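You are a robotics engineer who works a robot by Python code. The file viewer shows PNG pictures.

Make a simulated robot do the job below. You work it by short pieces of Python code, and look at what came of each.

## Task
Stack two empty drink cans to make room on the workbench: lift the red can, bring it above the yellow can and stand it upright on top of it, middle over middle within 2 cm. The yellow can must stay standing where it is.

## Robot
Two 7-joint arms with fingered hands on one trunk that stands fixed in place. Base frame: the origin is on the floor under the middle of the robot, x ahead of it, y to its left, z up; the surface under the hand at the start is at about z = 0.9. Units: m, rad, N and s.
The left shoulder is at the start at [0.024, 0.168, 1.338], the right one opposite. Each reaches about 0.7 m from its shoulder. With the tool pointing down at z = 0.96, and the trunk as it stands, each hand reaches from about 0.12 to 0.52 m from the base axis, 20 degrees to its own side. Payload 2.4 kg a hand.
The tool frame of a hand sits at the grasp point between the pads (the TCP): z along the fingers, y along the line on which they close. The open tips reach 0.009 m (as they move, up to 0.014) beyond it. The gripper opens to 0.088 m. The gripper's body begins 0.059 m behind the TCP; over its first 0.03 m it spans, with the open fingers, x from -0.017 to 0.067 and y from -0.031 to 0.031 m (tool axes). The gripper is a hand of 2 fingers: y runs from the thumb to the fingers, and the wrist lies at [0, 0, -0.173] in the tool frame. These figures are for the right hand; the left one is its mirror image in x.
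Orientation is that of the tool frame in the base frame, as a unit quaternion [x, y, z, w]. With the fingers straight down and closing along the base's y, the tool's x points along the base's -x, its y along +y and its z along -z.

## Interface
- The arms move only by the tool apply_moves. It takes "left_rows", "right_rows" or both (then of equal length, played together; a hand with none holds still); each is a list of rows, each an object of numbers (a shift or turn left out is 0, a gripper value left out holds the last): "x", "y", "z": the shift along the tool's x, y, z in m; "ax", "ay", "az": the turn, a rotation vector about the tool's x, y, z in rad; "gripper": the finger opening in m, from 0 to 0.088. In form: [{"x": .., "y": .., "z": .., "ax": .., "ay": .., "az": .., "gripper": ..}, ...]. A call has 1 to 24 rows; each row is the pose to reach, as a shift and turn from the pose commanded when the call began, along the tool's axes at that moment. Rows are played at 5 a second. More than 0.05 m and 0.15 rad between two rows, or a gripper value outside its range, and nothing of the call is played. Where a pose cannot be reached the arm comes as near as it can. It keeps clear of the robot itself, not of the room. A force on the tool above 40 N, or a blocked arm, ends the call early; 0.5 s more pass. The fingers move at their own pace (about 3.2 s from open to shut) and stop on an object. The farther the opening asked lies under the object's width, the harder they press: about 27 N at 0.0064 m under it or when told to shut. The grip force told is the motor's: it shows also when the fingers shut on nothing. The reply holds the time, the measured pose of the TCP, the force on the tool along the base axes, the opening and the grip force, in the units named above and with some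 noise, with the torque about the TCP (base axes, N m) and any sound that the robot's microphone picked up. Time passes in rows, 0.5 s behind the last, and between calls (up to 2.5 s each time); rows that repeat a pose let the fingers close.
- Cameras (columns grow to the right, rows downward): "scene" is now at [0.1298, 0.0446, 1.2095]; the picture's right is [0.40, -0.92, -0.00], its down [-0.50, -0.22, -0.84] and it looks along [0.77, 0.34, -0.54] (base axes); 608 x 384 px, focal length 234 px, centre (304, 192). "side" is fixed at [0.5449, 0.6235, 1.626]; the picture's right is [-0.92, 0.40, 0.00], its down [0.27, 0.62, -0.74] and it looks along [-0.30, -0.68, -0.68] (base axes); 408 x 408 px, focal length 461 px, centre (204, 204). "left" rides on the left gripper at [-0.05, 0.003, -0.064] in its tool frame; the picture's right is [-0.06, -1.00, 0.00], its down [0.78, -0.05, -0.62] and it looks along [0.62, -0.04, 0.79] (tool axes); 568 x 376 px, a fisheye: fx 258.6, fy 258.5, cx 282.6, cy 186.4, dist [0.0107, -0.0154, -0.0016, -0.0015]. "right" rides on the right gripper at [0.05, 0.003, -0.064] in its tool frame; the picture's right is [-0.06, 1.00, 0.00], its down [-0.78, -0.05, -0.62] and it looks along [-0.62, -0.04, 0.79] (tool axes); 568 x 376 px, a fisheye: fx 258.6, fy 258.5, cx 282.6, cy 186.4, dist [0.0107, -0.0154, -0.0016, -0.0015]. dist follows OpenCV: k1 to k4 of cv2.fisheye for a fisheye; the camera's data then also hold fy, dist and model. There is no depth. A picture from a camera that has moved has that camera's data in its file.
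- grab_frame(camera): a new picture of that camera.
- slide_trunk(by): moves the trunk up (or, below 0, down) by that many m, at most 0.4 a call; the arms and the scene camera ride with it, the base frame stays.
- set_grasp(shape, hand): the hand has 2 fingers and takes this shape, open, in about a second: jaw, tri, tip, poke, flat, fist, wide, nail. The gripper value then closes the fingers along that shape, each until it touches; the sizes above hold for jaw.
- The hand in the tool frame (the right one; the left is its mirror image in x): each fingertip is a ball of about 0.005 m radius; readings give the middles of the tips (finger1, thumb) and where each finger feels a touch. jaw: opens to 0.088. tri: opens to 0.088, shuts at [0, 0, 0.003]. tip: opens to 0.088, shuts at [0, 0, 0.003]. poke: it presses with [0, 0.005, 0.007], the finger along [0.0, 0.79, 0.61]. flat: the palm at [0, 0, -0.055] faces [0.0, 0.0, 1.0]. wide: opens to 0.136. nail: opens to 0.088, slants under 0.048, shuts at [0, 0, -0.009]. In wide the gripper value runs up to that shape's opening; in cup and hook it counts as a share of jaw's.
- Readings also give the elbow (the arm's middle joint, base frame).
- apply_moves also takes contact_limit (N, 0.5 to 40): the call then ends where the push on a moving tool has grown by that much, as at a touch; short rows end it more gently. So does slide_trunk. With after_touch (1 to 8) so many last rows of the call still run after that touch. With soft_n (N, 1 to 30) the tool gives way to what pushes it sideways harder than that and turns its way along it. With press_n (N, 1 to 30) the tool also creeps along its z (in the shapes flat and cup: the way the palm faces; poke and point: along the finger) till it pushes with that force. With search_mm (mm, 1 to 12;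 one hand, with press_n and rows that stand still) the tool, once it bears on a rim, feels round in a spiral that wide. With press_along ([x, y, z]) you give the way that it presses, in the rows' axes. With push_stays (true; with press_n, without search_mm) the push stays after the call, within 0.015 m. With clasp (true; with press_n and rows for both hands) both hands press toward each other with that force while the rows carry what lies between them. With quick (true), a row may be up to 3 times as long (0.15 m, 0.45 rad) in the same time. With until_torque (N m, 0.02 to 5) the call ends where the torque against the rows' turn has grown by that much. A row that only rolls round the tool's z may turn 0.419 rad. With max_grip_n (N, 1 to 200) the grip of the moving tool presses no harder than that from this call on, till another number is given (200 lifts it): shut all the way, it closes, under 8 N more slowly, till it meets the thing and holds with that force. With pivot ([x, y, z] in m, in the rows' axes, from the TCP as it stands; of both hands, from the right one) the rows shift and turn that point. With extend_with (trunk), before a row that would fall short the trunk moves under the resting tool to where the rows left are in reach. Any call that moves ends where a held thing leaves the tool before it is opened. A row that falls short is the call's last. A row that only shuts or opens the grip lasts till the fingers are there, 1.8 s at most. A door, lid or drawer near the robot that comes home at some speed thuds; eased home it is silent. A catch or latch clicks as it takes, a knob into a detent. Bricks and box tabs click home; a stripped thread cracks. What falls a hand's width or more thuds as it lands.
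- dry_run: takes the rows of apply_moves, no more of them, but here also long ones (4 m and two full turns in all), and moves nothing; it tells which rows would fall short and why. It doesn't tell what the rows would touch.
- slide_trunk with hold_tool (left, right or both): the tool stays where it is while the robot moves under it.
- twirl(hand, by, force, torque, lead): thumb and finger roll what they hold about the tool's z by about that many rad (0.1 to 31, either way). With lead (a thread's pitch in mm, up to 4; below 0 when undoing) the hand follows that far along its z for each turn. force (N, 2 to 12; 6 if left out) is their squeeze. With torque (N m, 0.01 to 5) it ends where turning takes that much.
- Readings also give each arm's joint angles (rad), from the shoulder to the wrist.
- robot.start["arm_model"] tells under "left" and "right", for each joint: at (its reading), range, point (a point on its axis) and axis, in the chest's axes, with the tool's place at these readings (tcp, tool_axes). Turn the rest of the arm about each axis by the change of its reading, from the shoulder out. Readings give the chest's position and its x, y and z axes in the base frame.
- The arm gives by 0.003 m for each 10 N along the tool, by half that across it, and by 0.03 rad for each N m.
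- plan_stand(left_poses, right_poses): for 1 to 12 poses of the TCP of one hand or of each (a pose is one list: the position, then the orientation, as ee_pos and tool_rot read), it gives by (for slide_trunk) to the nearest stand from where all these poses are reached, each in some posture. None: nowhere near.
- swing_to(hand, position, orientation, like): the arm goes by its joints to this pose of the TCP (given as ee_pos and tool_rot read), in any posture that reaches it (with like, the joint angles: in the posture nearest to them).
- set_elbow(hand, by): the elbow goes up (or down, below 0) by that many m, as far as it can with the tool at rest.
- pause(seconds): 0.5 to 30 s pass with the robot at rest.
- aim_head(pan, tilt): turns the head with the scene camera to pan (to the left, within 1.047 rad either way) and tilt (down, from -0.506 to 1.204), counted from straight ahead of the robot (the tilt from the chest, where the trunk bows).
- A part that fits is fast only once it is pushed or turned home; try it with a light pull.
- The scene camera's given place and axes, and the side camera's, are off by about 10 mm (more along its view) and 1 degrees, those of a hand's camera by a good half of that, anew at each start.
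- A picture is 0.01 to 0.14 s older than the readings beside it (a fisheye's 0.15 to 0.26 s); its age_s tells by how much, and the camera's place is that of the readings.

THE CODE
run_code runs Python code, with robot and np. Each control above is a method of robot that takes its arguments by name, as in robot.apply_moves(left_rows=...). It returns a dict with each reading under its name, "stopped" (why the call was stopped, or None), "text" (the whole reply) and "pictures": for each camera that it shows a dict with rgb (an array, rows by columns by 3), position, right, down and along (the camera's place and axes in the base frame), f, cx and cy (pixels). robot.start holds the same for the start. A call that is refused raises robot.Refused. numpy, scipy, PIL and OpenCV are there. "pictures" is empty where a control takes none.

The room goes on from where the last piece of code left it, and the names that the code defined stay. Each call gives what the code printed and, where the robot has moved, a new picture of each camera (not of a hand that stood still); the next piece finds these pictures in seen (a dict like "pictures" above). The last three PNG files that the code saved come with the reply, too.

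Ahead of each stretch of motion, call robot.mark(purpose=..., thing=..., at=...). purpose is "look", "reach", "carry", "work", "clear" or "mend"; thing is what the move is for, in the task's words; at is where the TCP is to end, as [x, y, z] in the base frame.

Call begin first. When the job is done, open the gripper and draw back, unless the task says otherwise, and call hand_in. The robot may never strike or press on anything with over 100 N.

Request:
begin()

```text
The code runs in /workdir/runs/start0.
clock: 0.0
left_ee_pos: [0.3345, 0.2605, 1.2597]
left_tool_rot: [0.0, 1.0, -0.001, 0.0]
left_ft_force: [-0.2, 0.1, -0.3]
left_torque: [0.02, 0.04, -0.04]
left_gripper_width: 0.0877
left_finger_force: 0.2
left_shape: jaw
left_fingertips: [[-0.0002, 0.0493, 0.0029], [-0.0007, -0.0496, 0.003]]
left_joint angles: [1.368, 1.143, -0.932, 1.976, 1.663, -2.009, 2.395]
left_elbow: [0.1572, 0.4041, 1.3277]
right_ee_pos: [0.3575, 0.0015, 1.3338]
right_tool_rot: [-0.001, 1.0, -0.001, -0.001]
right_ft_force: [0.8, 0.3, -0.2]
right_torque: [-0.04, 0.02, -0.03]
right_gripper_width: 0.0878
right_finger_force: 0.1
right_shape: jaw
right_fingertips: [[0.0001, 0.0483, 0.0043], [0.0004, -0.049, 0.0028]]
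right_joint angles: [1.77, 0.264, -1.171, 1.567, 1.763, -2.011, -0.19]
right_elbow: [0.2875, -0.2149, 1.401]
trunk travel left (down, up): [-0.567, 0.283]
chest position: [0.0078, 0.002, 1.3373]
chest axes: [[0.9998, 0.0, -0.0191], [0.0, 1.0, -0.0012], [0.0191, 0.0012, 0.9998]]
head pan, tilt: [0.41, 0.571]
at 0 s; pictures: scene, right, left, side
```

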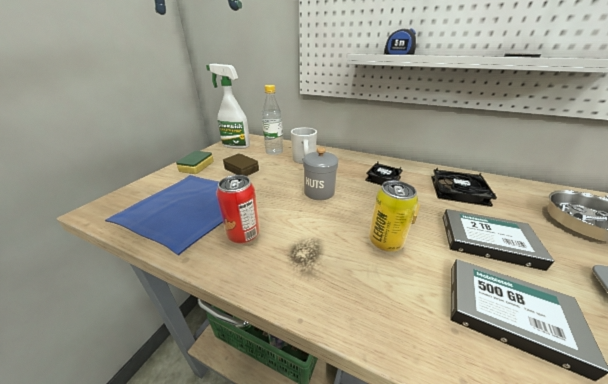

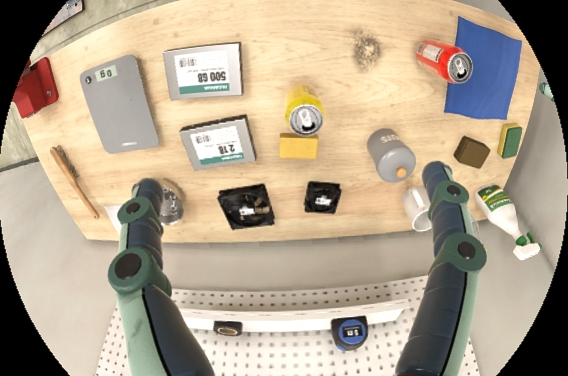

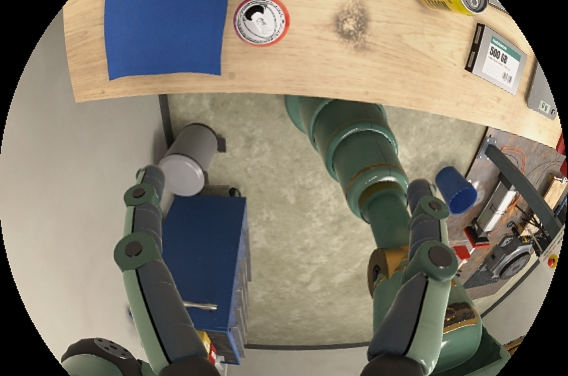

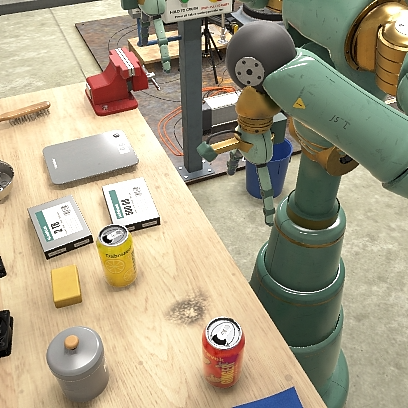

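```python
import cv2, pprint
from PIL import Image
S=robot.start
for k,v in S.items():
    if k not in('pictures','text'): print(k,v)
for n,p in S['pictures'].items():
    print(n,{k:(v if k!='rgb' else v.shape) for k,v in p.items()})
def crop(p,box,s,fn):
    im=Image.fromarray(p['rgb'].astype(np.uint8)).crop(box)
    im=im.resize((im.width*s,im.height*s),Image.BICUBIC); im.save(fn)
P=S['pictures']
crop(P['scene'],(200,160,440,270),5,'a.png')
crop(P['side'],(80,210,270,400),5,'b.png')
crop(P['right'],(270,20,490,160),5,'c.png')
```

```text
stopped None
clock 0.0
left_ee_pos [0.3345, 0.2605, 1.2597]
left_tool_rot [0.0, 1.0, -0.001, 0.0]
left_ft_force [-0.2, 0.1, -0.3]
left_torque [0.02, 0.04, -0.04]
left_gripper_width 0.0877
left_finger_force 0.2
left_shape jaw
left_fingertips [[-0.0002, 0.0493, 0.0029], [-0.0007, -0.0496, 0.003]]
left_joint angles [1.368, 1.143, -0.932, 1.976, 1.663, -2.009, 2.395]
left_elbow [0.1572, 0.4041, 1.3277]
right_ee_pos [0.3575, 0.0015, 1.3338]
right_tool_rot [-0.001, 1.0, -0.001, -0.001]
right_ft_force [0.8, 0.3, -0.2]
right_torque [-0.04, 0.02, -0.03]
right_gripper_width 0.0878
right_finger_force 0.1
right_shape jaw
right_fingertips [[0.0001, 0.0483, 0.0043], [0.0004, -0.049, 0.0028]]
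right_joint angles [1.77, 0.264, -1.171, 1.567, 1.763, -2.011, -0.19]
right_elbow [0.2875, -0.2149, 1.401]
trunk travel left (down, up) [-0.567, 0.283]
chest position [0.0078, 0.002, 1.3373]
chest axes [[0.9998, 0.0, -0.0191], [0.0, 1.0, -0.0012], [0.0191, 0.0012, 0.9998]]
head pan, tilt [0.41, 0.571]
arm_model {'left': {'at': [1.36886, 1.14337, -0.93131, 1.97589, 1.66312, -2.00957, 2.39512], 'range': [[-1.15192, 2.96706], [-0.40143, 2.56563], [-2.56563, 2.56563], [0.03491, 2.51327], [-2.86234, 2.86234], [-2.00713, 2.00713], [-3.00197, 3.00197]], 'point': [[0.0156, 0.1021, 0.0005], [0.0156, 0.1662, 0.0006], [0.0486, 0.24, -0.006], [0.1484, 0.4031, -0.0092], [0.2161, 0.3694, 0.0284], [0.319, 0.2565, 0.1025], [0.3201, 0.2566, 0.0475]], 'axis': [[0.0, -1.0, -0.0012], [0.1974, -0.0012, 0.9803], [-0.4064, -0.9101, 0.0807], [0.374, -0.2463, -0.8941], [-0.606, 0.665, -0.4366], [-0.7336, -0.6794, -0.0165], [-0.0211, -0.0015, 0.9998]], 'slides': [False, False, False, False, False, False, False], 'tcp': [0.3226, 0.2568, -0.0705], 'tool_axes': [[-0.9998, -0.0005, -0.0211], [-0.0006, 1.0, 0.0015], [0.0211, 0.0015, -0.9998]]}, 'right': {'at': [1.76994, 0.26442, -1.17199, 1.56696, 1.76208, -2.01079, -0.18972], 'range': [[-1.15192, 2.96706], [-0.40143, 2.56563], [-2.56563, 2.56563], [0.03491, 2.51327], [-2.86234, 2.86234], [-2.00713, 2.00713], [-3.00197, 3.00197]], 'point': [[0.0156, -0.1054, 0.0002], [0.0156, -0.1694, 0.0001], [0.0923, -0.1907, 0.0159], [0.2756, -0.2157, 0.0643], [0.3145, -0.1521, 0.104], [0.3419, -0.0014, 0.1771], [0.3431, -0.0013, 0.1221]], 'axis': [[0.0, -1.0, -0.0012], [0.201, 0.0012, -0.9796], [0.9456, -0.2615, 0.1937], [-0.2846, -0.3759, 0.8819], [0.1614, 0.888, 0.4306], [0.9818, -0.1886, 0.0208], [0.0215, 0.0012, -0.9998]], 'slides': [False, False, False, False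, False, False, False], 'tcp': [0.3456, -0.0012, 0.004], 'tool_axes': [[-0.9998, 0.0, -0.0215], [0.0, 1.0, 0.0012], [0.0215, 0.0012, -0.9998]]}}
scene {'position': array([0.1298, 0.0446, 1.2095]), 'right': array([ 3.991e-01, -9.169e-01, -2.000e-04]), 'down': array([-0.4986, -0.2168, -0.8393]), 'along': array([ 0.7695,  0.335 , -0.5437]), 'f': 234.2, 'cx': 304.0, 'cy': 192.0, 'age_s': 0.022, 'rgb': (384, 608, 3)}
right {'position': array([0.3075, 0.0053, 1.3996]), 'right': array([ 0.0632,  0.998 , -0.0013]), 'down': array([ 0.7842, -0.0488,  0.6187]), 'along': array([ 0.6174, -0.0402, -0.7856]), 'f': 258.6, 'cx': 282.6, 'cy': 186.4, 'fy': 258.5, 'dist': array([ 0.0107, -0.0154, -0.0016, -0.0015]), 'model': 'fisheye', 'age_s': 0.202, 'rgb': (376, 568, 3)}
left {'position': array([0.3842, 0.2626, 1.3239]), 'right': array([ 0.0634, -0.9979,  0.0018]), 'down': array([-0.7839, -0.0487,  0.6189]), 'along': array([-0.6176, -0.0406, -0.7854]), 'f': 258.6, 'cx': 282.6, 'cy': 186.4, 'fy': 258.5, 'dist': array([ 0.0107, -0.0154, -0.0016, -0.0015]), 'model': 'fisheye', 'age_s': 0.216, 'rgb': (376, 568, 3)}
side {'position': array([0.5449, 0.6235, 1.626 ]), 'right': array([-0.916 ,  0.4013,  0.    ]), 'down': array([ 0.2712,  0.6191, -0.737 ]), 'along': array([-0.2957, -0.675 , -0.6759]), 'f': 461.4, 'cx': 204.0, 'cy': 204.0, 'age_s': 0.084, 'rgb': (408, 408, 3)}
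at 0 s; pictures: a.png, b.png, c.png
```

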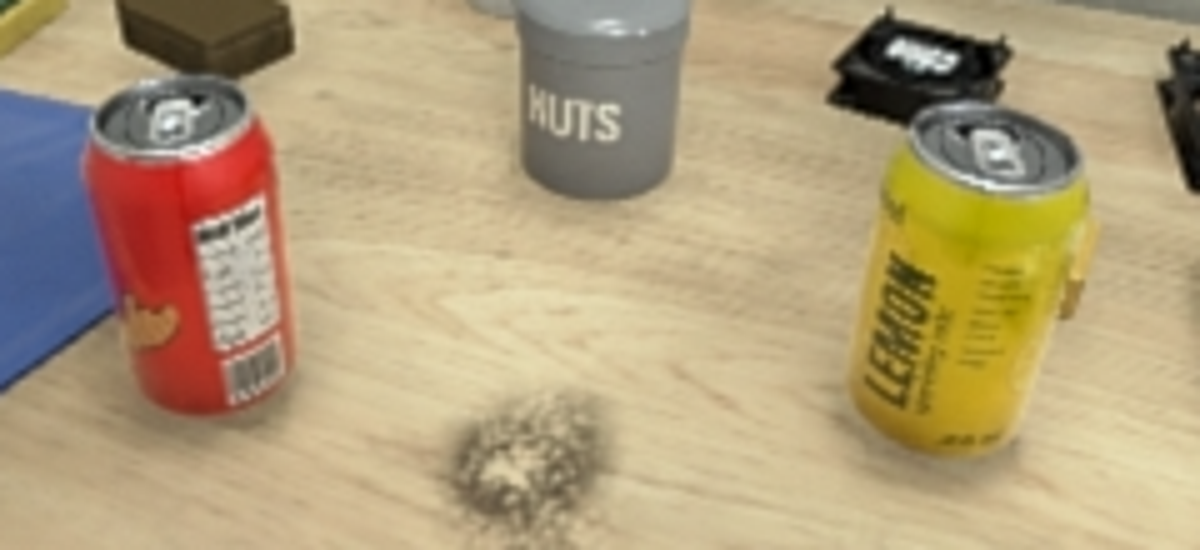

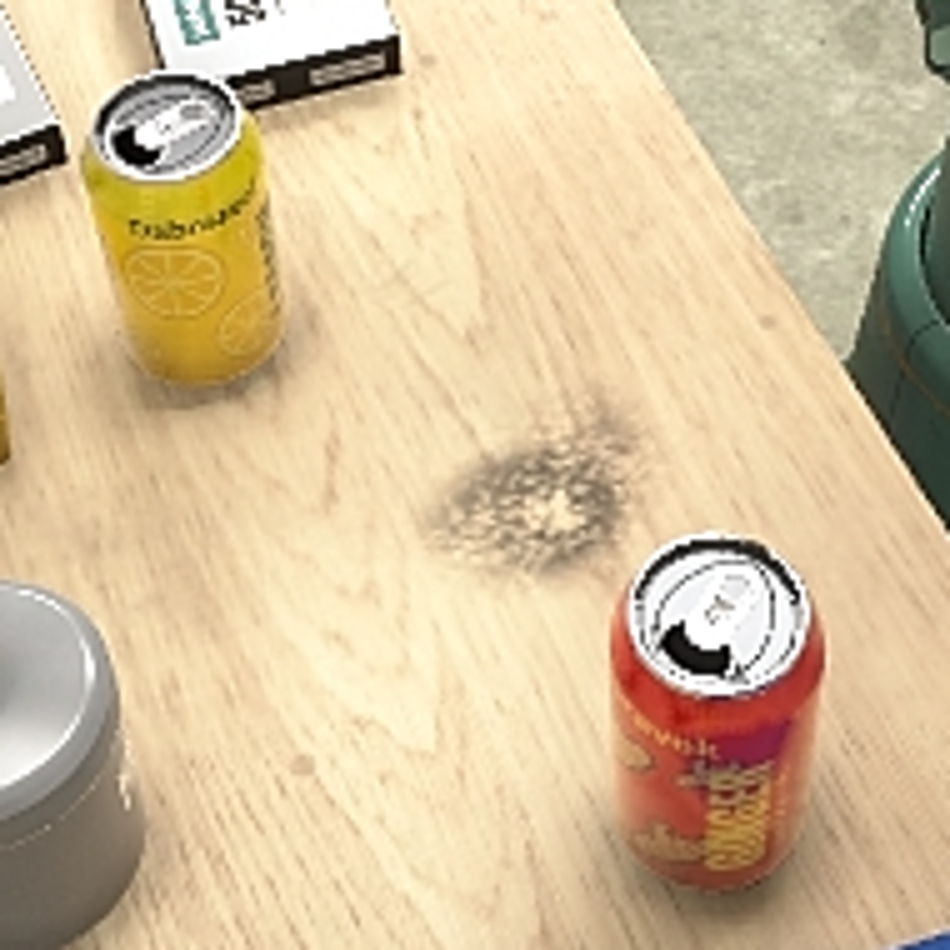

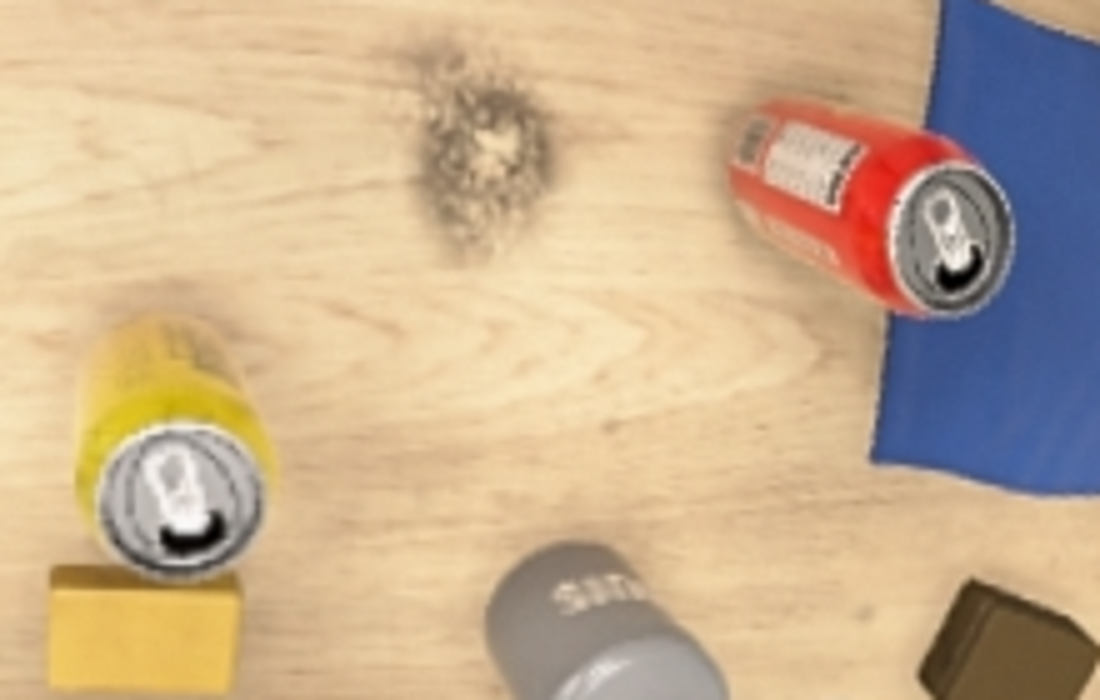

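```python
from scipy.spatial.transform import Rotation as R
from scipy.optimize import least_squares
def Rc(p):
    M=np.stack([p['right'],p['down'],p['along']],1); u,_,v=np.linalg.svd(M); return u@v
def ray(p,u,v):
    if p.get('model')=='fisheye':
        x=(u-p['cx'])/p['f']; y=(v-p['cy'])/p['fy']; td=np.hypot(x,y); t=td; k=p['dist']
        for i in range(20): t=td/(1+k[0]*t**2+k[1]*t**4+k[2]*t**6+k[3]*t**8)
        d=np.array([x/td*np.sin(t),y/td*np.sin(t),np.cos(t)])
    else:
        d=np.array([(u-p['cx'])/p['f'],(v-p['cy'])/p['f'],1]); d/=np.linalg.norm(d)
    return np.array(p['position']),Rc(p)@d
def proj(p,X):
    X=np.atleast_2d(X); c=(X-p['position'])@Rc(p)
    if p.get('model')=='fisheye':
        r=np.hypot(c[:,0],c[:,1]); t=np.arctan2(r,c[:,2]); k=p['dist']
        td=t*(1+k[0]*t**2+k[1]*t**4+k[2]*t**6+k[3]*t**8)
        return np.stack([p['cx']+p['f']*td*c[:,0]/r,p['cy']+p['fy']*td*c[:,1]/r],1)
    return np.stack([p['cx']+p['f']*c[:,0]/c[:,2],p['cy']+p['f']*c[:,1]/c[:,2]],1)
def tri(rs):
    A=0;b=0
    for o,d in rs:
        M=np.eye(3)-np.outer(d,d);A=A+M;b=b+M@o
    X=np.linalg.solve(A,b)
    return X,[round(float(np.linalg.norm(np.cross(X-o,d))),4) for o,d in rs]
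def onz(r,z):
    o,d=r; return o+d*(z-o[2])/d[2]
np.set_printoptions(precision=4,suppress=True)
red=[ray(P['scene'],200+171/5,160+118/5),ray(P['side'],80+720/5,210+614/5),ray(P['right'],270+952/5,20+240/5),ray(P['left'],262,20)]
yel=[ray(P['scene'],200+997/5,160+148/5),ray(P['side'],80+168/5,210+126/5),ray(P['right'],270+181/5,20+500/5)]
st=[ray(P['scene'],200+512/5,160+470/5),ray(P['side'],80+548/5,210+510/5),ray(P['right'],270+490/5,20+148/5),ray(P['left'],350,22)]
for n,x in(('red',red),('yel',yel),('stain',st)):
    X,e=tri(x);print(n,X,e,[onz(r,X[2]) for r in x])
crop(P['left'],(215,0,395,70),6,'a.png')
```

```text
red [0.3737 0.2856 1.0214] [0.0128, 0.0088, 0.0084, 0.0025] [array([0.3747, 0.2703, 1.0214]), array([0.3668, 0.291 , 1.0214]), array([0.3735, 0.2961, 1.0214]), array([0.3757, 0.284 , 1.0214])]
yel [0.4671 0.0314 1.0212] [0.0038, 0.0038, 0.0061] [array([0.4596, 0.0318, 1.0212]), array([0.4633, 0.0303, 1.0212]), array([0.4738, 0.0316, 1.0212])]
stain [0.3779 0.1599 0.9076] [0.004, 0.0068, 0.0019, 0.0052] [array([0.3801, 0.1565, 0.9076]), array([0.3724, 0.164 , 0.9076]), array([0.3768, 0.1614, 0.9076]), array([0.383 , 0.1584, 0.9076])]
at 0 s; pictures: a.png
```

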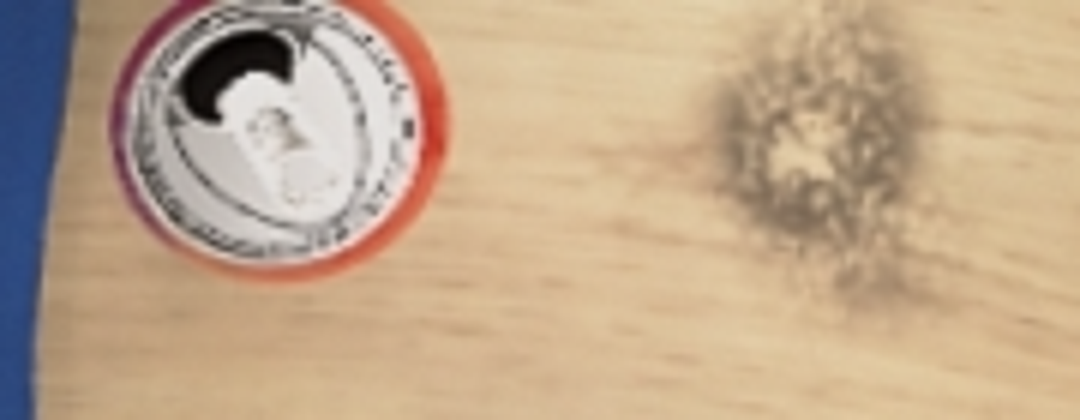

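```python
def avg(cam,n=4):
    fr=[robot.grab_frame(camera=cam)['pictures'][cam] for i in range(n)]
    p=dict(fr[-1]); p['rgb']=np.mean([f['rgb'].astype(float) for f in fr],0)
    for k in('position','right','down','along'): p[k]=np.mean([f[k] for f in fr],0)
    return p
A={c:avg(c,3) for c in('scene','side','right','left')}
for c in A: print(c,A[c]['position'],A[c]['along'])
crop(A['scene'],(40,120,608,384),3,'a.png')
crop(A['side'],(0,100,340,408),4,'b.png')
crop(A['right'],(60,0,560,250),3,'c.png')
```

```text
scene [0.1298 0.0446 1.2095] [ 0.7695  0.335  -0.5437]
side [0.5449 0.6235 1.626 ] [-0.2957 -0.675  -0.6759]
right [0.3075 0.0053 1.3996] [ 0.6174 -0.0402 -0.7856]
left [0.3842 0.2626 1.3239] [-0.6176 -0.0406 -0.7854]
at 0 s; pictures: a.png, b.png, c.png
```

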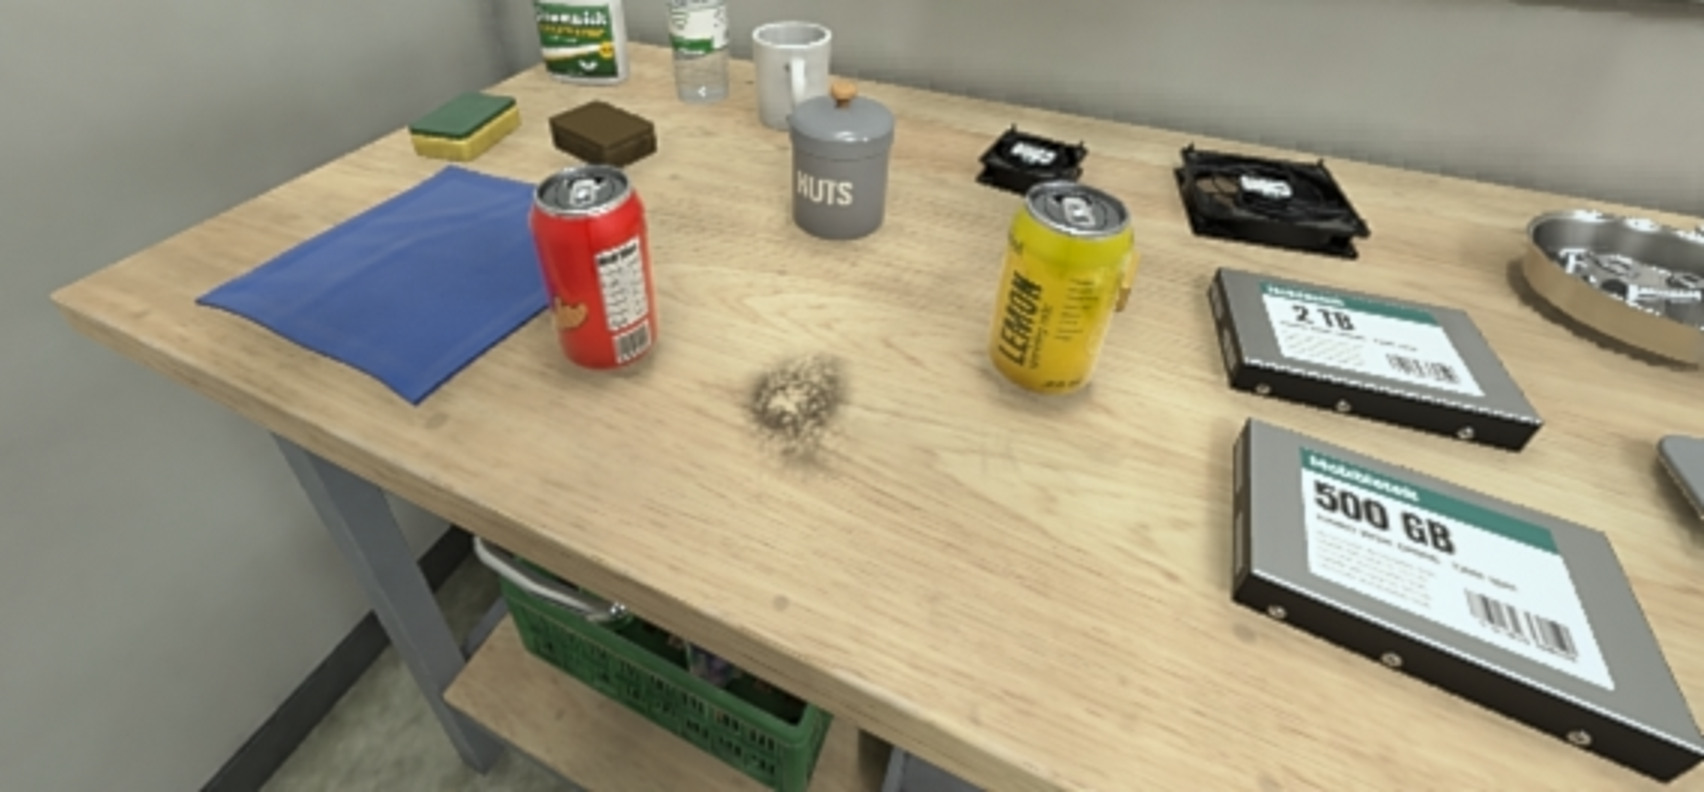

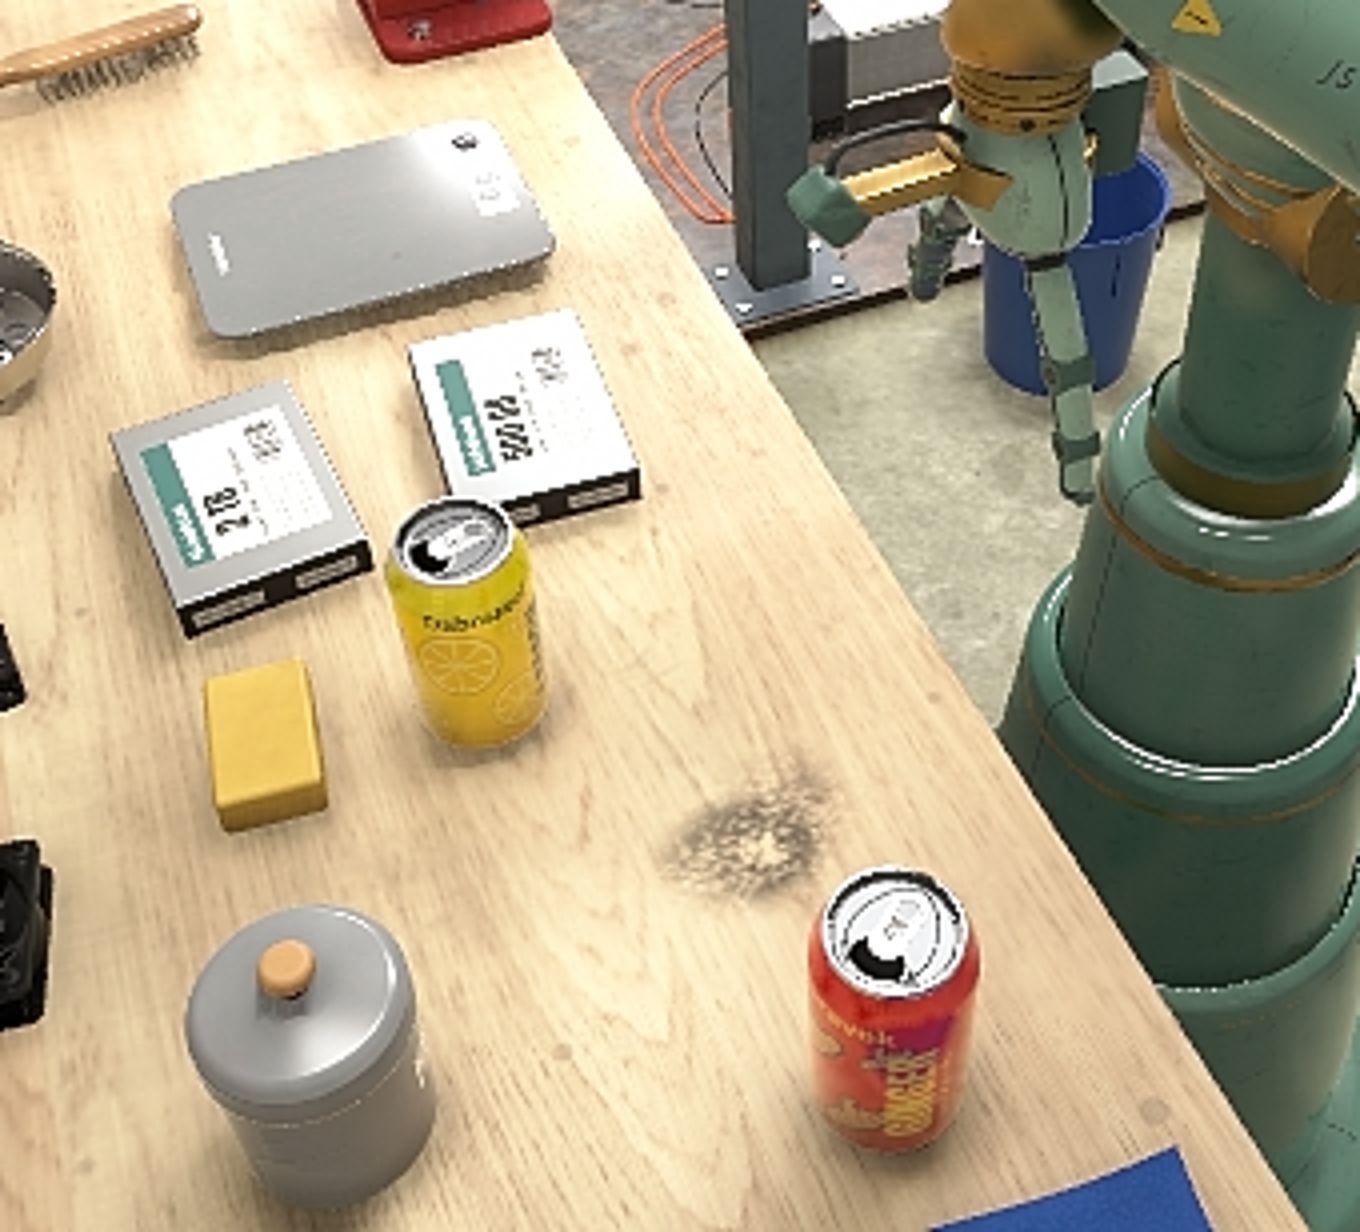

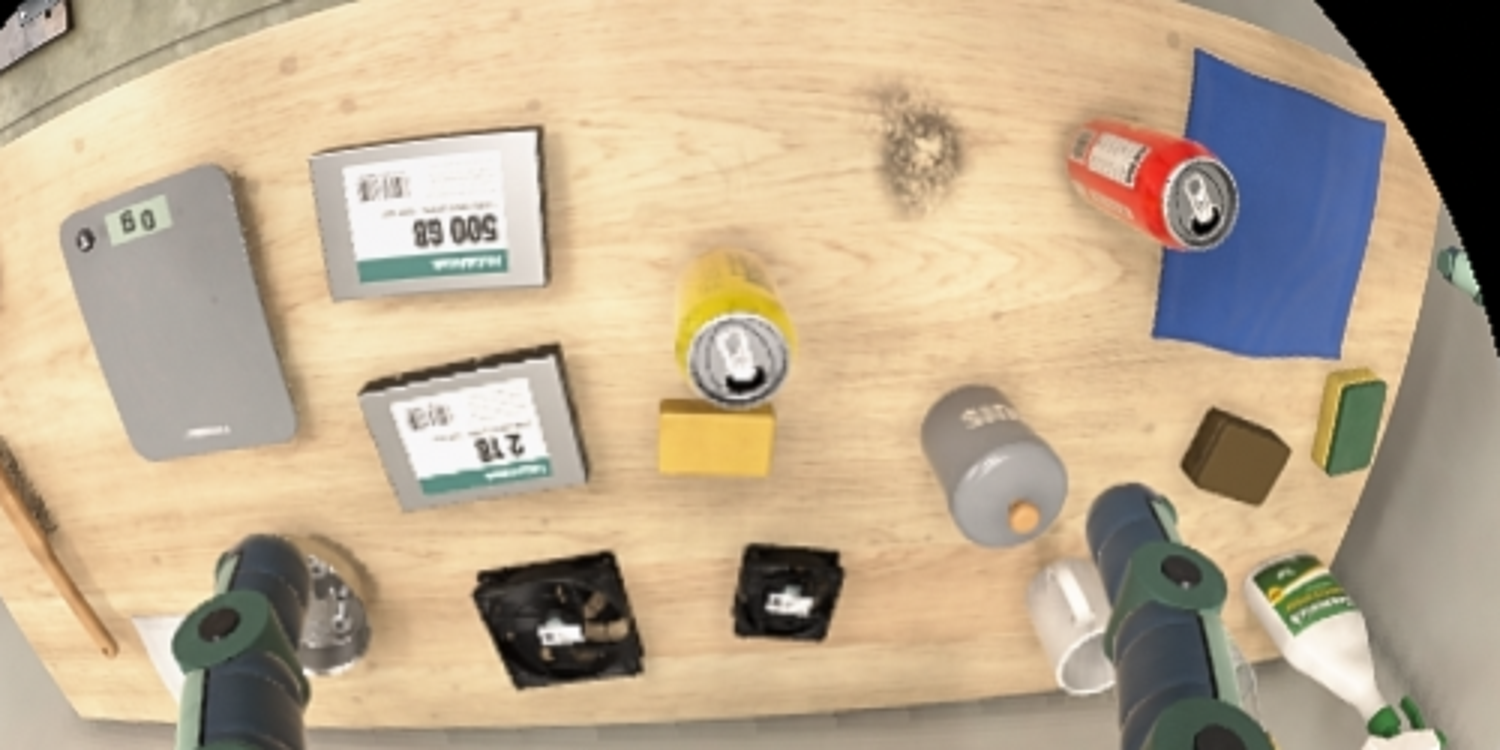

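```python
crop(A['left'],(50,0,568,220),3,'a.png')
```

```text
at 0 s; pictures: a.png
```

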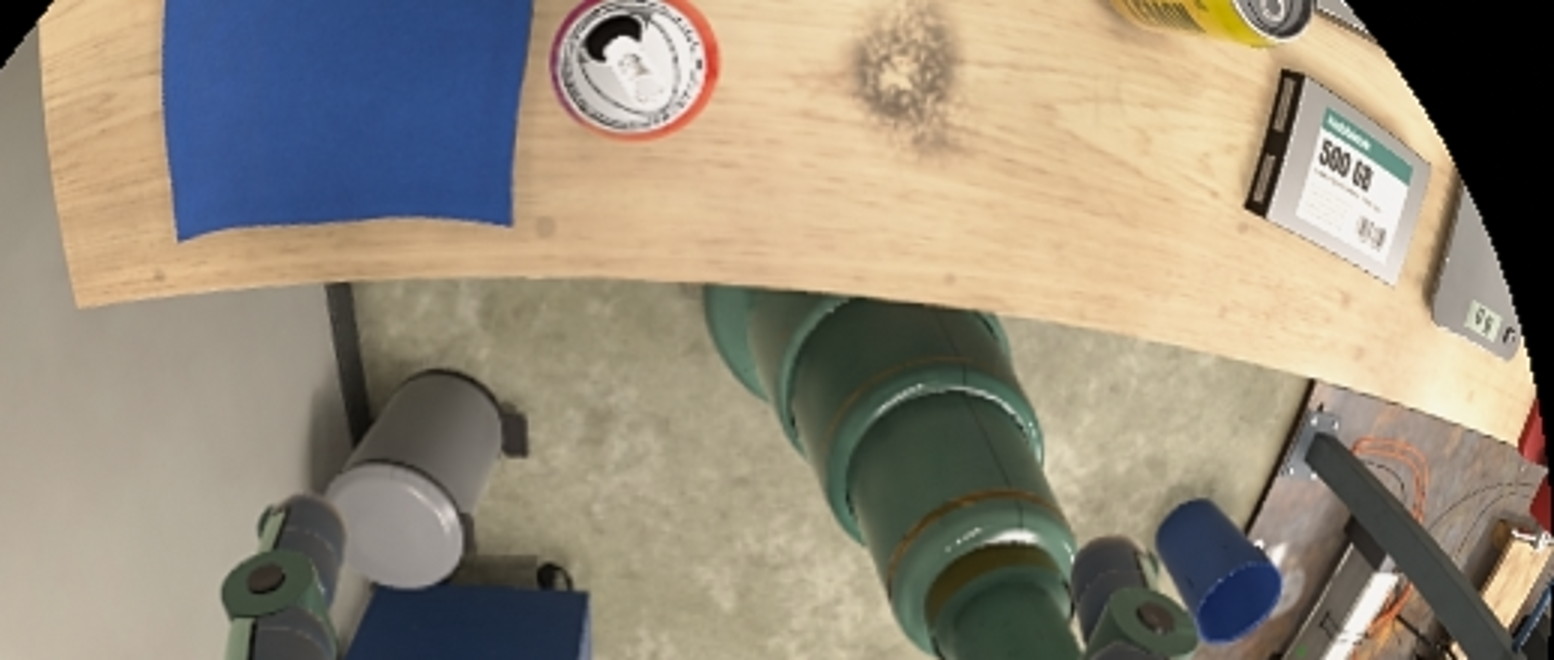

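```python
sc=lambda x,y:('scene',40+x/3,120+y/3)
sd=lambda x,y:('side',x/4,100+y/4)
rt=lambda x,y:('right',60+x/3,y/3)
lf=lambda x,y:('left',50+x/3,y/3)
F={
'red':[('scene',200+171/5,160+118/5),('side',80+720/5,210+614/5),('right',270+952/5,20+240/5),('left',215+275/6,128/6)],
'yel':[('scene',200+997/5,160+148/5),('side',80+168/5,210+126/5),('right',270+181/5,20+500/5)],
'T_stain':[sc(787,402),sd(765,848),rt(925,149),lf(900,76)],
'cloth1':[sc(416,403),sd(1176,1146),rt(1196,48),lf(512,226)],
'cloth2':[sc(197,301),rt(1385,123),lf(178,241)],
'cloth3':[sc(449,166),rt(1339,358)],
'T_knot1':[sc(436,421),sd(1154,1109),rt(1174,40),lf(546,227)],
'T_knot2':[sc(781,602),sd(934,697),lf(950,279)],
'T_knot3':[sc(1245,633),sd(662,488),rt(534,105),lf(1243,229)],
'T_knot4':[sd(666,299),rt(289,65),lf(1345,298)],
'T_corner':[sc(51,296),lf(78,308)],
'T_knot5':[sd(85,1166),rt(1149,428)],
'H1a':[sc(1250,571),sd(639,467),rt(539,128),lf(1266,217)],
'H1b':[sc(1251,419),rt(545,286),lf(1305,74)],
'H1c':[sc(1606,533),sd(409,345),rt(334,300),lf(1431,163)],
'H1d':[sd(574,309),rt(309,158),lf(1394,286)],
'H2a':[sc(1240,360),sd(369,539),rt(556,349)],
'H2b':[sc(1219,268),sd(180,609),rt(585,483)],
'H2c':[sc(1466,310),sd(110,435),rt(404,511)],
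'H2d':[sc(1543,424),sd(287,381),rt(360,394)],
'knob':[sc(844,92),sd(286,966),rt(1023,517)],
'fan1':[sc(1034,154),rt(789,602)],
'fan2':[sc(1266,187),rt(560,633)],
}
def adj(p,d):
    q=dict(p); M=Rc(p); q['position']=np.array(p['position'])+M@d[:3]; M=M@R.from_rotvec(d[3:6]).as_matrix()
    q['right'],q['down'],q['along']=M.T; return q
cams=['scene','side','right','left']; names=list(F)
X0=np.array([tri([ray(A[c],u,v) for c,u,v in F[n]])[0] for n in names])
def res(x,show=False):
    D=x[:24].reshape(4,6); X=x[24:-1].reshape(-1,3); zt=x[-1]; r=[]
    C={c:adj(A[c],D[i]) for i,c in enumerate(cams)}
    for i,c in enumerate(cams):
        s=1 if i<2 else .55
        r+=list(D[i,:3]/(np.array([.006,.006,.01])*s))+list(D[i,3:]/(.011*s))
    for n,p in zip(names,X):
        e=[proj(C[c],p)[0]-[u,v] for c,u,v in F[n]]
        r+=list(np.ravel(e)/.5)
        if n.startswith('T_'): r.append((p[2]-zt)/.0005)
        if show: print(n,p,np.round(np.linalg.norm(e,axis=1),2))
    return np.array(r)
so=least_squares(res,np.r_[np.zeros(24),X0.ravel(),.9],loss='soft_l1',f_scale=2,x_scale=.01)
res(so.x,True); D=dict(zip(cams,so.x[:24].reshape(4,6))); print(D,so.x[-1])
cov=np.linalg.inv(so.jac.T@so.jac); print(np.sqrt(np.diag(cov))[24:30])
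C={c:adj(A[c],D[c]) for c in cams}
XX=dict(zip(names,so.x[24:-1].reshape(-1,3)))
print(np.linalg.norm(XX['H1a']-XX['H1b']),np.linalg.norm(XX['H1c']-XX['H1b']),np.linalg.norm(XX['H2a']-XX['H2b']),np.linalg.norm(XX['H2c']-XX['H2b']))
```

```text
red [0.3733 0.2872 1.026 ] [0.19 0.27 0.23 0.14]
yel [0.47   0.0288 1.0257] [0.38 0.36 0.08]
T_stain [0.3758 0.1596 0.9094] [0.32 0.29 0.73 0.06]
cloth1 [0.2797 0.3569 0.9136] [0.44 0.32 0.46 0.24]
cloth2 [0.2846 0.5755 0.9128] [0.08 0.19 0.09]
cloth3 [0.5045 0.5714 0.9126] [0.21 0.25]
T_knot1 [0.2777 0.339  0.9096] [0.16 0.18 0.14 0.1 ]
T_knot2 [0.266  0.1123 0.9096] [0.11 0.22 0.34]
T_knot3 [ 0.3388 -0.0788  0.9096] [0.18 0.32 0.25 0.72]
T_knot4 [ 0.2819 -0.2308  0.9094] [ 0.9   0.65 17.45]
T_corner [0.2466 0.6826 0.9094] [0.26 0.39]
T_knot5 [0.6776 0.1936 0.9097] [ 1.62 79.78]
H1a [ 0.3521 -0.074   0.934 ] [0.3  0.37 0.49 0.56]
H1b [ 0.4509 -0.0824  0.9319] [0.23 0.2  0.2 ]
H1c [ 0.4412 -0.2244  0.933 ] [0.14 0.21 0.37 0.61]
H1d [ 0.3437 -0.2172  0.9351] [0.33 0.35 0.3 ]
H2a [ 0.4969 -0.0803  0.9327] [0.57 0.61 1.34]
H2b [ 0.5969 -0.0738  0.9309] [0.24 0.8  1.11]
H2c [ 0.6106 -0.2161  0.9324] [0.08 0.19 0.19]
H2d [ 0.5119 -0.2244  0.9314] [0.31 0.32 0.25]
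knob [0.5824 0.2089 1.0203] [0.39 0.28 0.31]
fan1 [0.7226 0.0722 0.93  ] [0.12 0.11]
fan2 [ 0.7459 -0.1165  0.9282] [0.18 0.21]
{'scene': array([ 0.0008, -0.0053, -0.0295,  0.0039, -0.0159, -0.0102]), 'side': array([-0.0043,  0.    ,  0.0045,  0.0024, -0.0047, -0.0036]), 'right': array([-0.0011, -0.0023,  0.004 ,  0.0015, -0.0037,  0.0045]), 'left': array([-0.0024, -0.0002, -0.0023, -0.008 ,  0.0016, -0.0002])} 0.9095206843503003
[0.003  0.0029 0.0046 0.0034 0.003  0.0047]
0.09923615210669465 0.14227504572629698 0.10021961610957832 0.1429892219642949
at 0 s; pictures: none, as the robot has not moved
```

```python
del F['T_knot5']; F['T_knot4']=F['T_knot4'][:2]
Rl=R.from_quat(S['left_tool_rot']); tips=np.array(S['left_ee_pos'])+Rl.apply([[0,.049,.003],[0,-.05,.003]])
def over(p,box,s,pts=(),col=(255,0,255)):
    im=Image.fromarray(np.clip(p['rgb'],0,255).astype(np.uint8)).crop(box)
    a=np.array(im.resize((im.width*s,im.height*s),Image.BICUBIC))
    for X in pts:
        for u,v in proj(p,X): cv2.circle(a,(int((u-box[0])*s),int((v-box[1])*s)),1 if np.ndim(X)>1 else 3,col,-1)
    return a
for c in('scene','side','right'): print(c,proj(C[c],tips),proj(A[c],tips))
Image.fromarray(over(C['scene'],(140,-15,260,30),10,tips)).save('a.png')
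Image.fromarray(over(C['side'],(210,140,300,240),10,tips)).save('b.png')
Image.fromarray(over(C['right'],(490,50,568,130),10,tips)).save('c.png')
```

```text
scene [[159.8149  12.3726]
 [233.2976   7.4378]] [[132.9005 -19.2433]
 [215.9713 -30.1361]]
side [[269.2506 223.7756]
 [230.9316 173.1521]] [[262.7607 222.2934]
 [225.0878 172.227 ]]
right [[580.4914 107.6396]
 [543.1235  91.564 ]] [[577.3148 107.1757]
 [538.5706  90.8328]]
at 0 s; pictures: a.png, b.png, c.png
```

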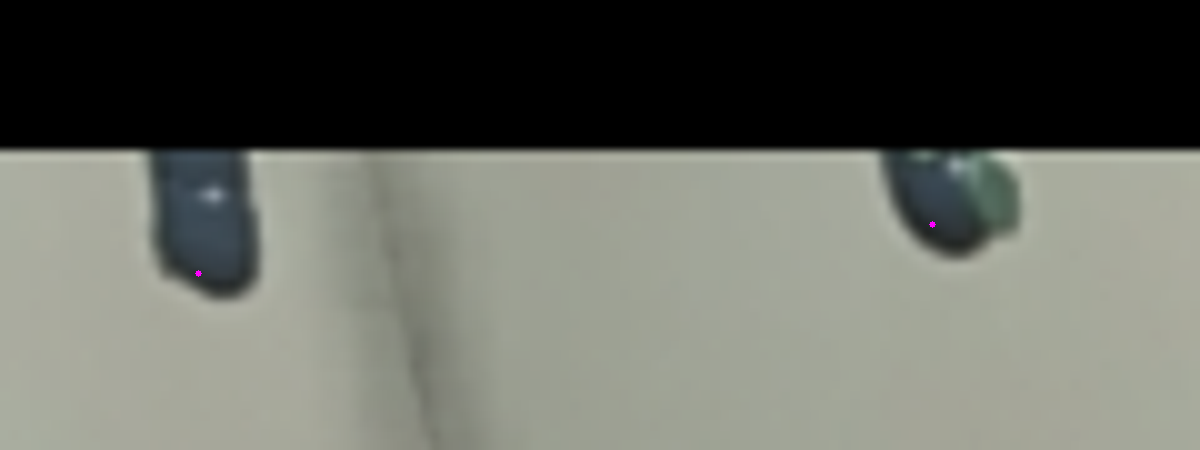

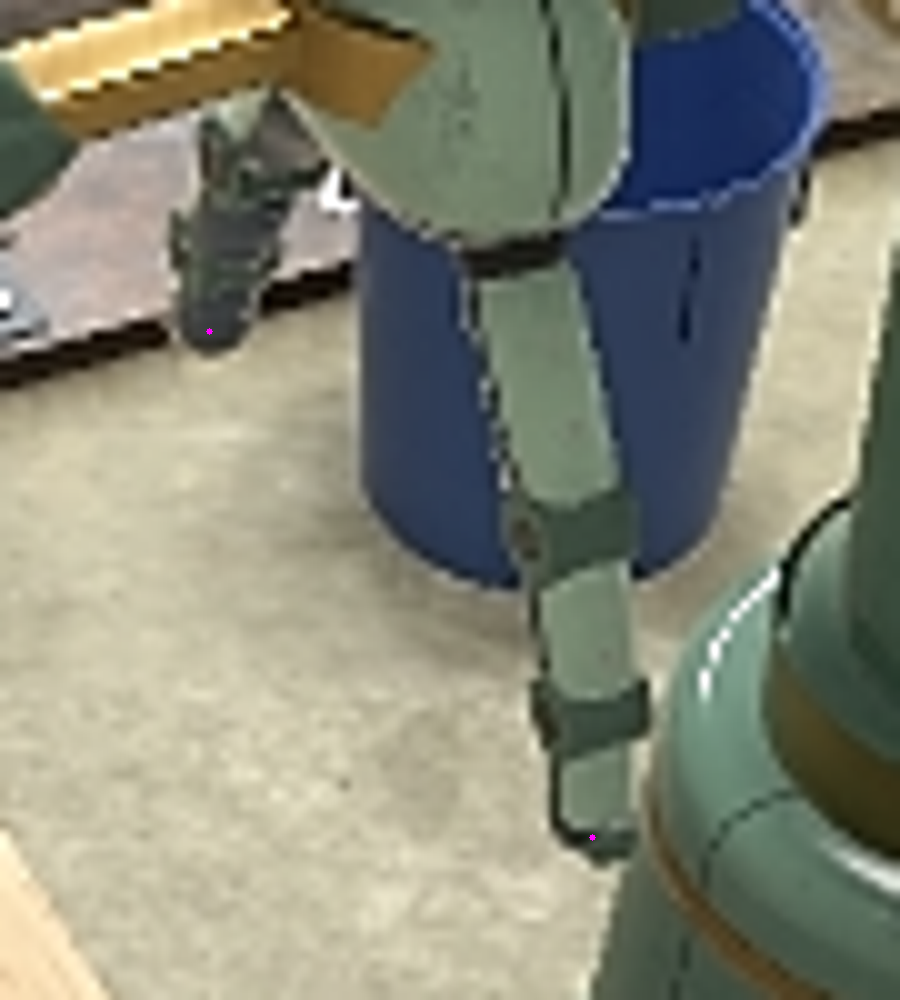

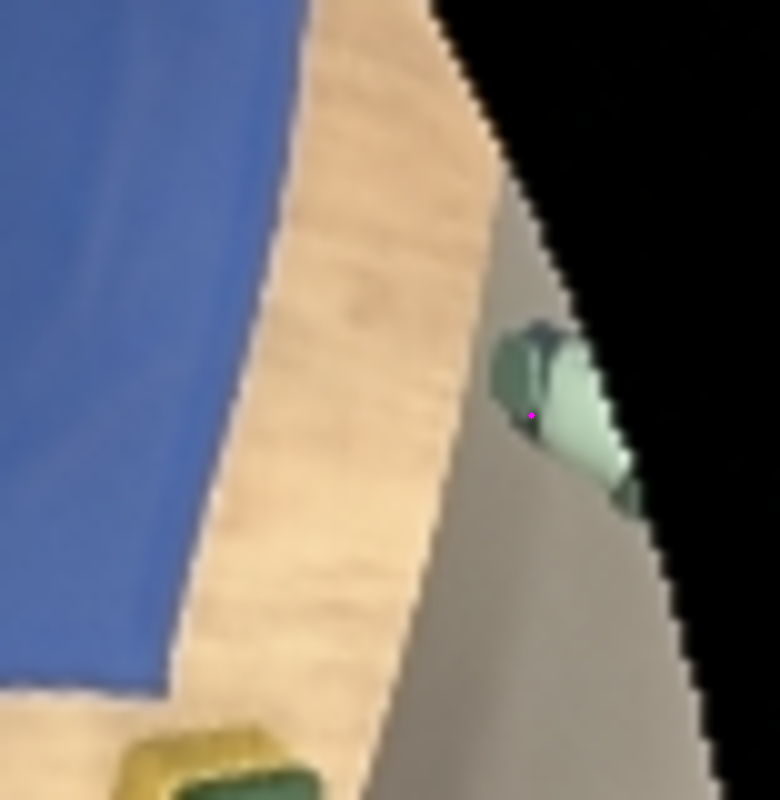

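```python
names=list(F); X0=np.array([XX[n] for n in names])
K=[('scene',tips[0],(161.3,10.0)),('scene',tips[1],(235.2,5.5)),('side',tips[0],(269.5,222.8)),('side',tips[1],(231.1,172.7))]
def res2(x):
    r=list(res(x)); Dm=dict(zip(cams,x[:24].reshape(4,6)))
    for c,X,uv in K: r+=list((proj(adj(A[c],Dm[c]),X)[0]-uv)/1.5)
    return np.array(r)
so=least_squares(res2,np.r_[so.x[:24],X0.ravel(),.909],loss='soft_l1',f_scale=2,x_scale=.01)
D=dict(zip(cams,so.x[:24].reshape(4,6))); C={c:adj(A[c],D[c]) for c in cams}
XX=dict(zip(names,so.x[24:-1].reshape(-1,3))); zt=so.x[-1]
cov=np.linalg.inv(so.jac.T@so.jac); print(XX['red'],XX['yel'],zt,np.sqrt(np.diag(cov))[24:30]); print(D)
def circ(c,z,r,n=60):
    t=np.linspace(0,2*np.pi,n,endpoint=False); return np.stack([c[0]+r*np.cos(t),c[1]+r*np.sin(t),np.full(n,z)],1)
def can(top,h=.116): return [circ(top,top[2],.027),circ(top,top[2]-.016,.033),circ(top,top[2]-h+.008,.033),circ(top,top[2]-h,.024)]
pts=can(XX['red'])+can(XX['yel'])
Image.fromarray(over(C['scene'],(200,160,440,270),6,pts)).save('a.png')
Image.fromarray(over(C['side'],(80,210,270,400),6,pts)).save('b.png')

def tool(yaw,pitch):  # pitch: fingers below horizontal (deg); yaw: heading of the fingers
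    return R.from_euler('z',yaw,degrees=True)*R.from_euler('y',-(90-pitch),degrees=True)*R.from_quat([0,1,0,0])
def rows_from(p0,R0,poses,grip=None):
    out=[]
    for i,(p,Rr) in enumerate(poses):
        d=R0.inv().apply(np.array(p)-p0); a=(R0.inv()*Rr).as_rotvec()
        row=dict(zip(('x','y','z','ax','ay','az'),map(float,np.r_[d,a])))
        g=grip[i] if isinstance(grip,(list,np.ndarray)) else grip
        if g is not None: row['gripper']=float(g)
        out.append(row)
    return out
p0=np.array(S['left_ee_pos']); R0=R.from_quat(S['left_tool_rot'])
for (y1,y2,pt) in[(0,0,90),(0,-30,60),(-10,-40,45),(-10,-40,30),(-20,-40,20),(-30,-30,30)]:
    g=XX['red']-[0,0,.045]; pl=XX['yel']+[0,0,.116-.045]
    Ra,Rb=tool(y1,pt),tool(y2,pt)
    poses=[(g-Ra.apply([0,0,.1]),Ra),(g,Ra),(g+[0,0,.14],Ra),(pl+[0,0,.025],Rb),(pl,Rb),(pl-Rb.apply([0,0,.1]),Rb)]
    try: print((y1,y2,pt),robot.dry_run(left_rows=rows_from(p0,R0,poses))['text'])
    except robot.Refused as e: print('ref',e)
```

```text
[0.3747 0.2889 1.0239] [0.4718 0.0297 1.024 ] 0.9059553418240139 [0.0018 0.0017 0.0024 0.0024 0.0025 0.0025]
{'scene': array([-0.0004, -0.0022, -0.0284,  0.0096, -0.0149, -0.0111]), 'side': array([-0.0036, -0.0026,  0.0008, -0.0037, -0.006 ,  0.0012]), 'right': array([ 0.0003, -0.0012,  0.0053,  0.0025, -0.0043,  0.0038]), 'left': array([-0.0028, -0.0002, -0.0009, -0.0007, -0.0013, -0.0021])}
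(0, 0, 90) every row is in reach
left fingertips at the last pose, as now bent (base frame): [[0.47, 0.077, 1.192], [0.47, -0.022, 1.192]]
(0, -30, 60) left hand would fall short: row 6 (row 6: the arm would meet the other arm; short by 0.03 m and 0.0 rad; another posture of the arm reaches the last pose; with extend_with the robot looks for a place from which the rows are in reach)
left fingertips at the last pose, as now bent (base frame): [[0.452, 0.095, 1.18], [0.403, 0.009, 1.179]]
(-10, -40, 45) left hand would fall short: row 2 (row 2: joint 7 at its end (1 is at the shoulder); short by 0.086 m and 0.0 rad; another posture of the arm reaches the last pose; with extend_with the robot looks for a place from which the rows are in reach)
left fingertips at the last pose, as now bent (base frame): [[0.448, 0.11, 1.164], [0.385, 0.034, 1.164]]
(-10, -40, 30) left hand would fall short: row 1, 2, 3, 4 (row 1: joint 3, 7 at its end (1 is at the shoulder); short by 0.033 m and 0.157 rad; another posture of the arm reaches the last pose; with extend_with the robot looks for a place from which the rows are in reach)
left fingertips at the last pose, as now bent (base frame): [[0.437, 0.12, 1.144], [0.373, 0.044, 1.144]]
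(-20, -40, 20) left hand would fall short: row 1, 2, 3, 4, 5, 6 (row 1: joint 3, 7 at its end (1 is at the shoulder); short by 0.051 m and 0.244 rad; another posture of the arm reaches the last pose; with extend_with the robot looks for a place from which the rows are in reach)
left fingertips at the last pose, as now bent (base frame): [[0.431, 0.124, 1.129], [0.368, 0.048, 1.129]]
(-30, -30, 30) left hand would fall short: row 4, 5, 6 (row 4: joint 1, 7 at its end (1 is at the shoulder); short by 0.226 m and 0.0 rad; another posture of the arm reaches the last pose; with extend_with the robot looks for a place from which the rows are in reach)
left fingertips at the last pose, as now bent (base frame): [[0.421, 0.112, 1.144], [0.372, 0.027, 1.144]]
at 0 s; pictures: scene, side, a.png, b.png
```

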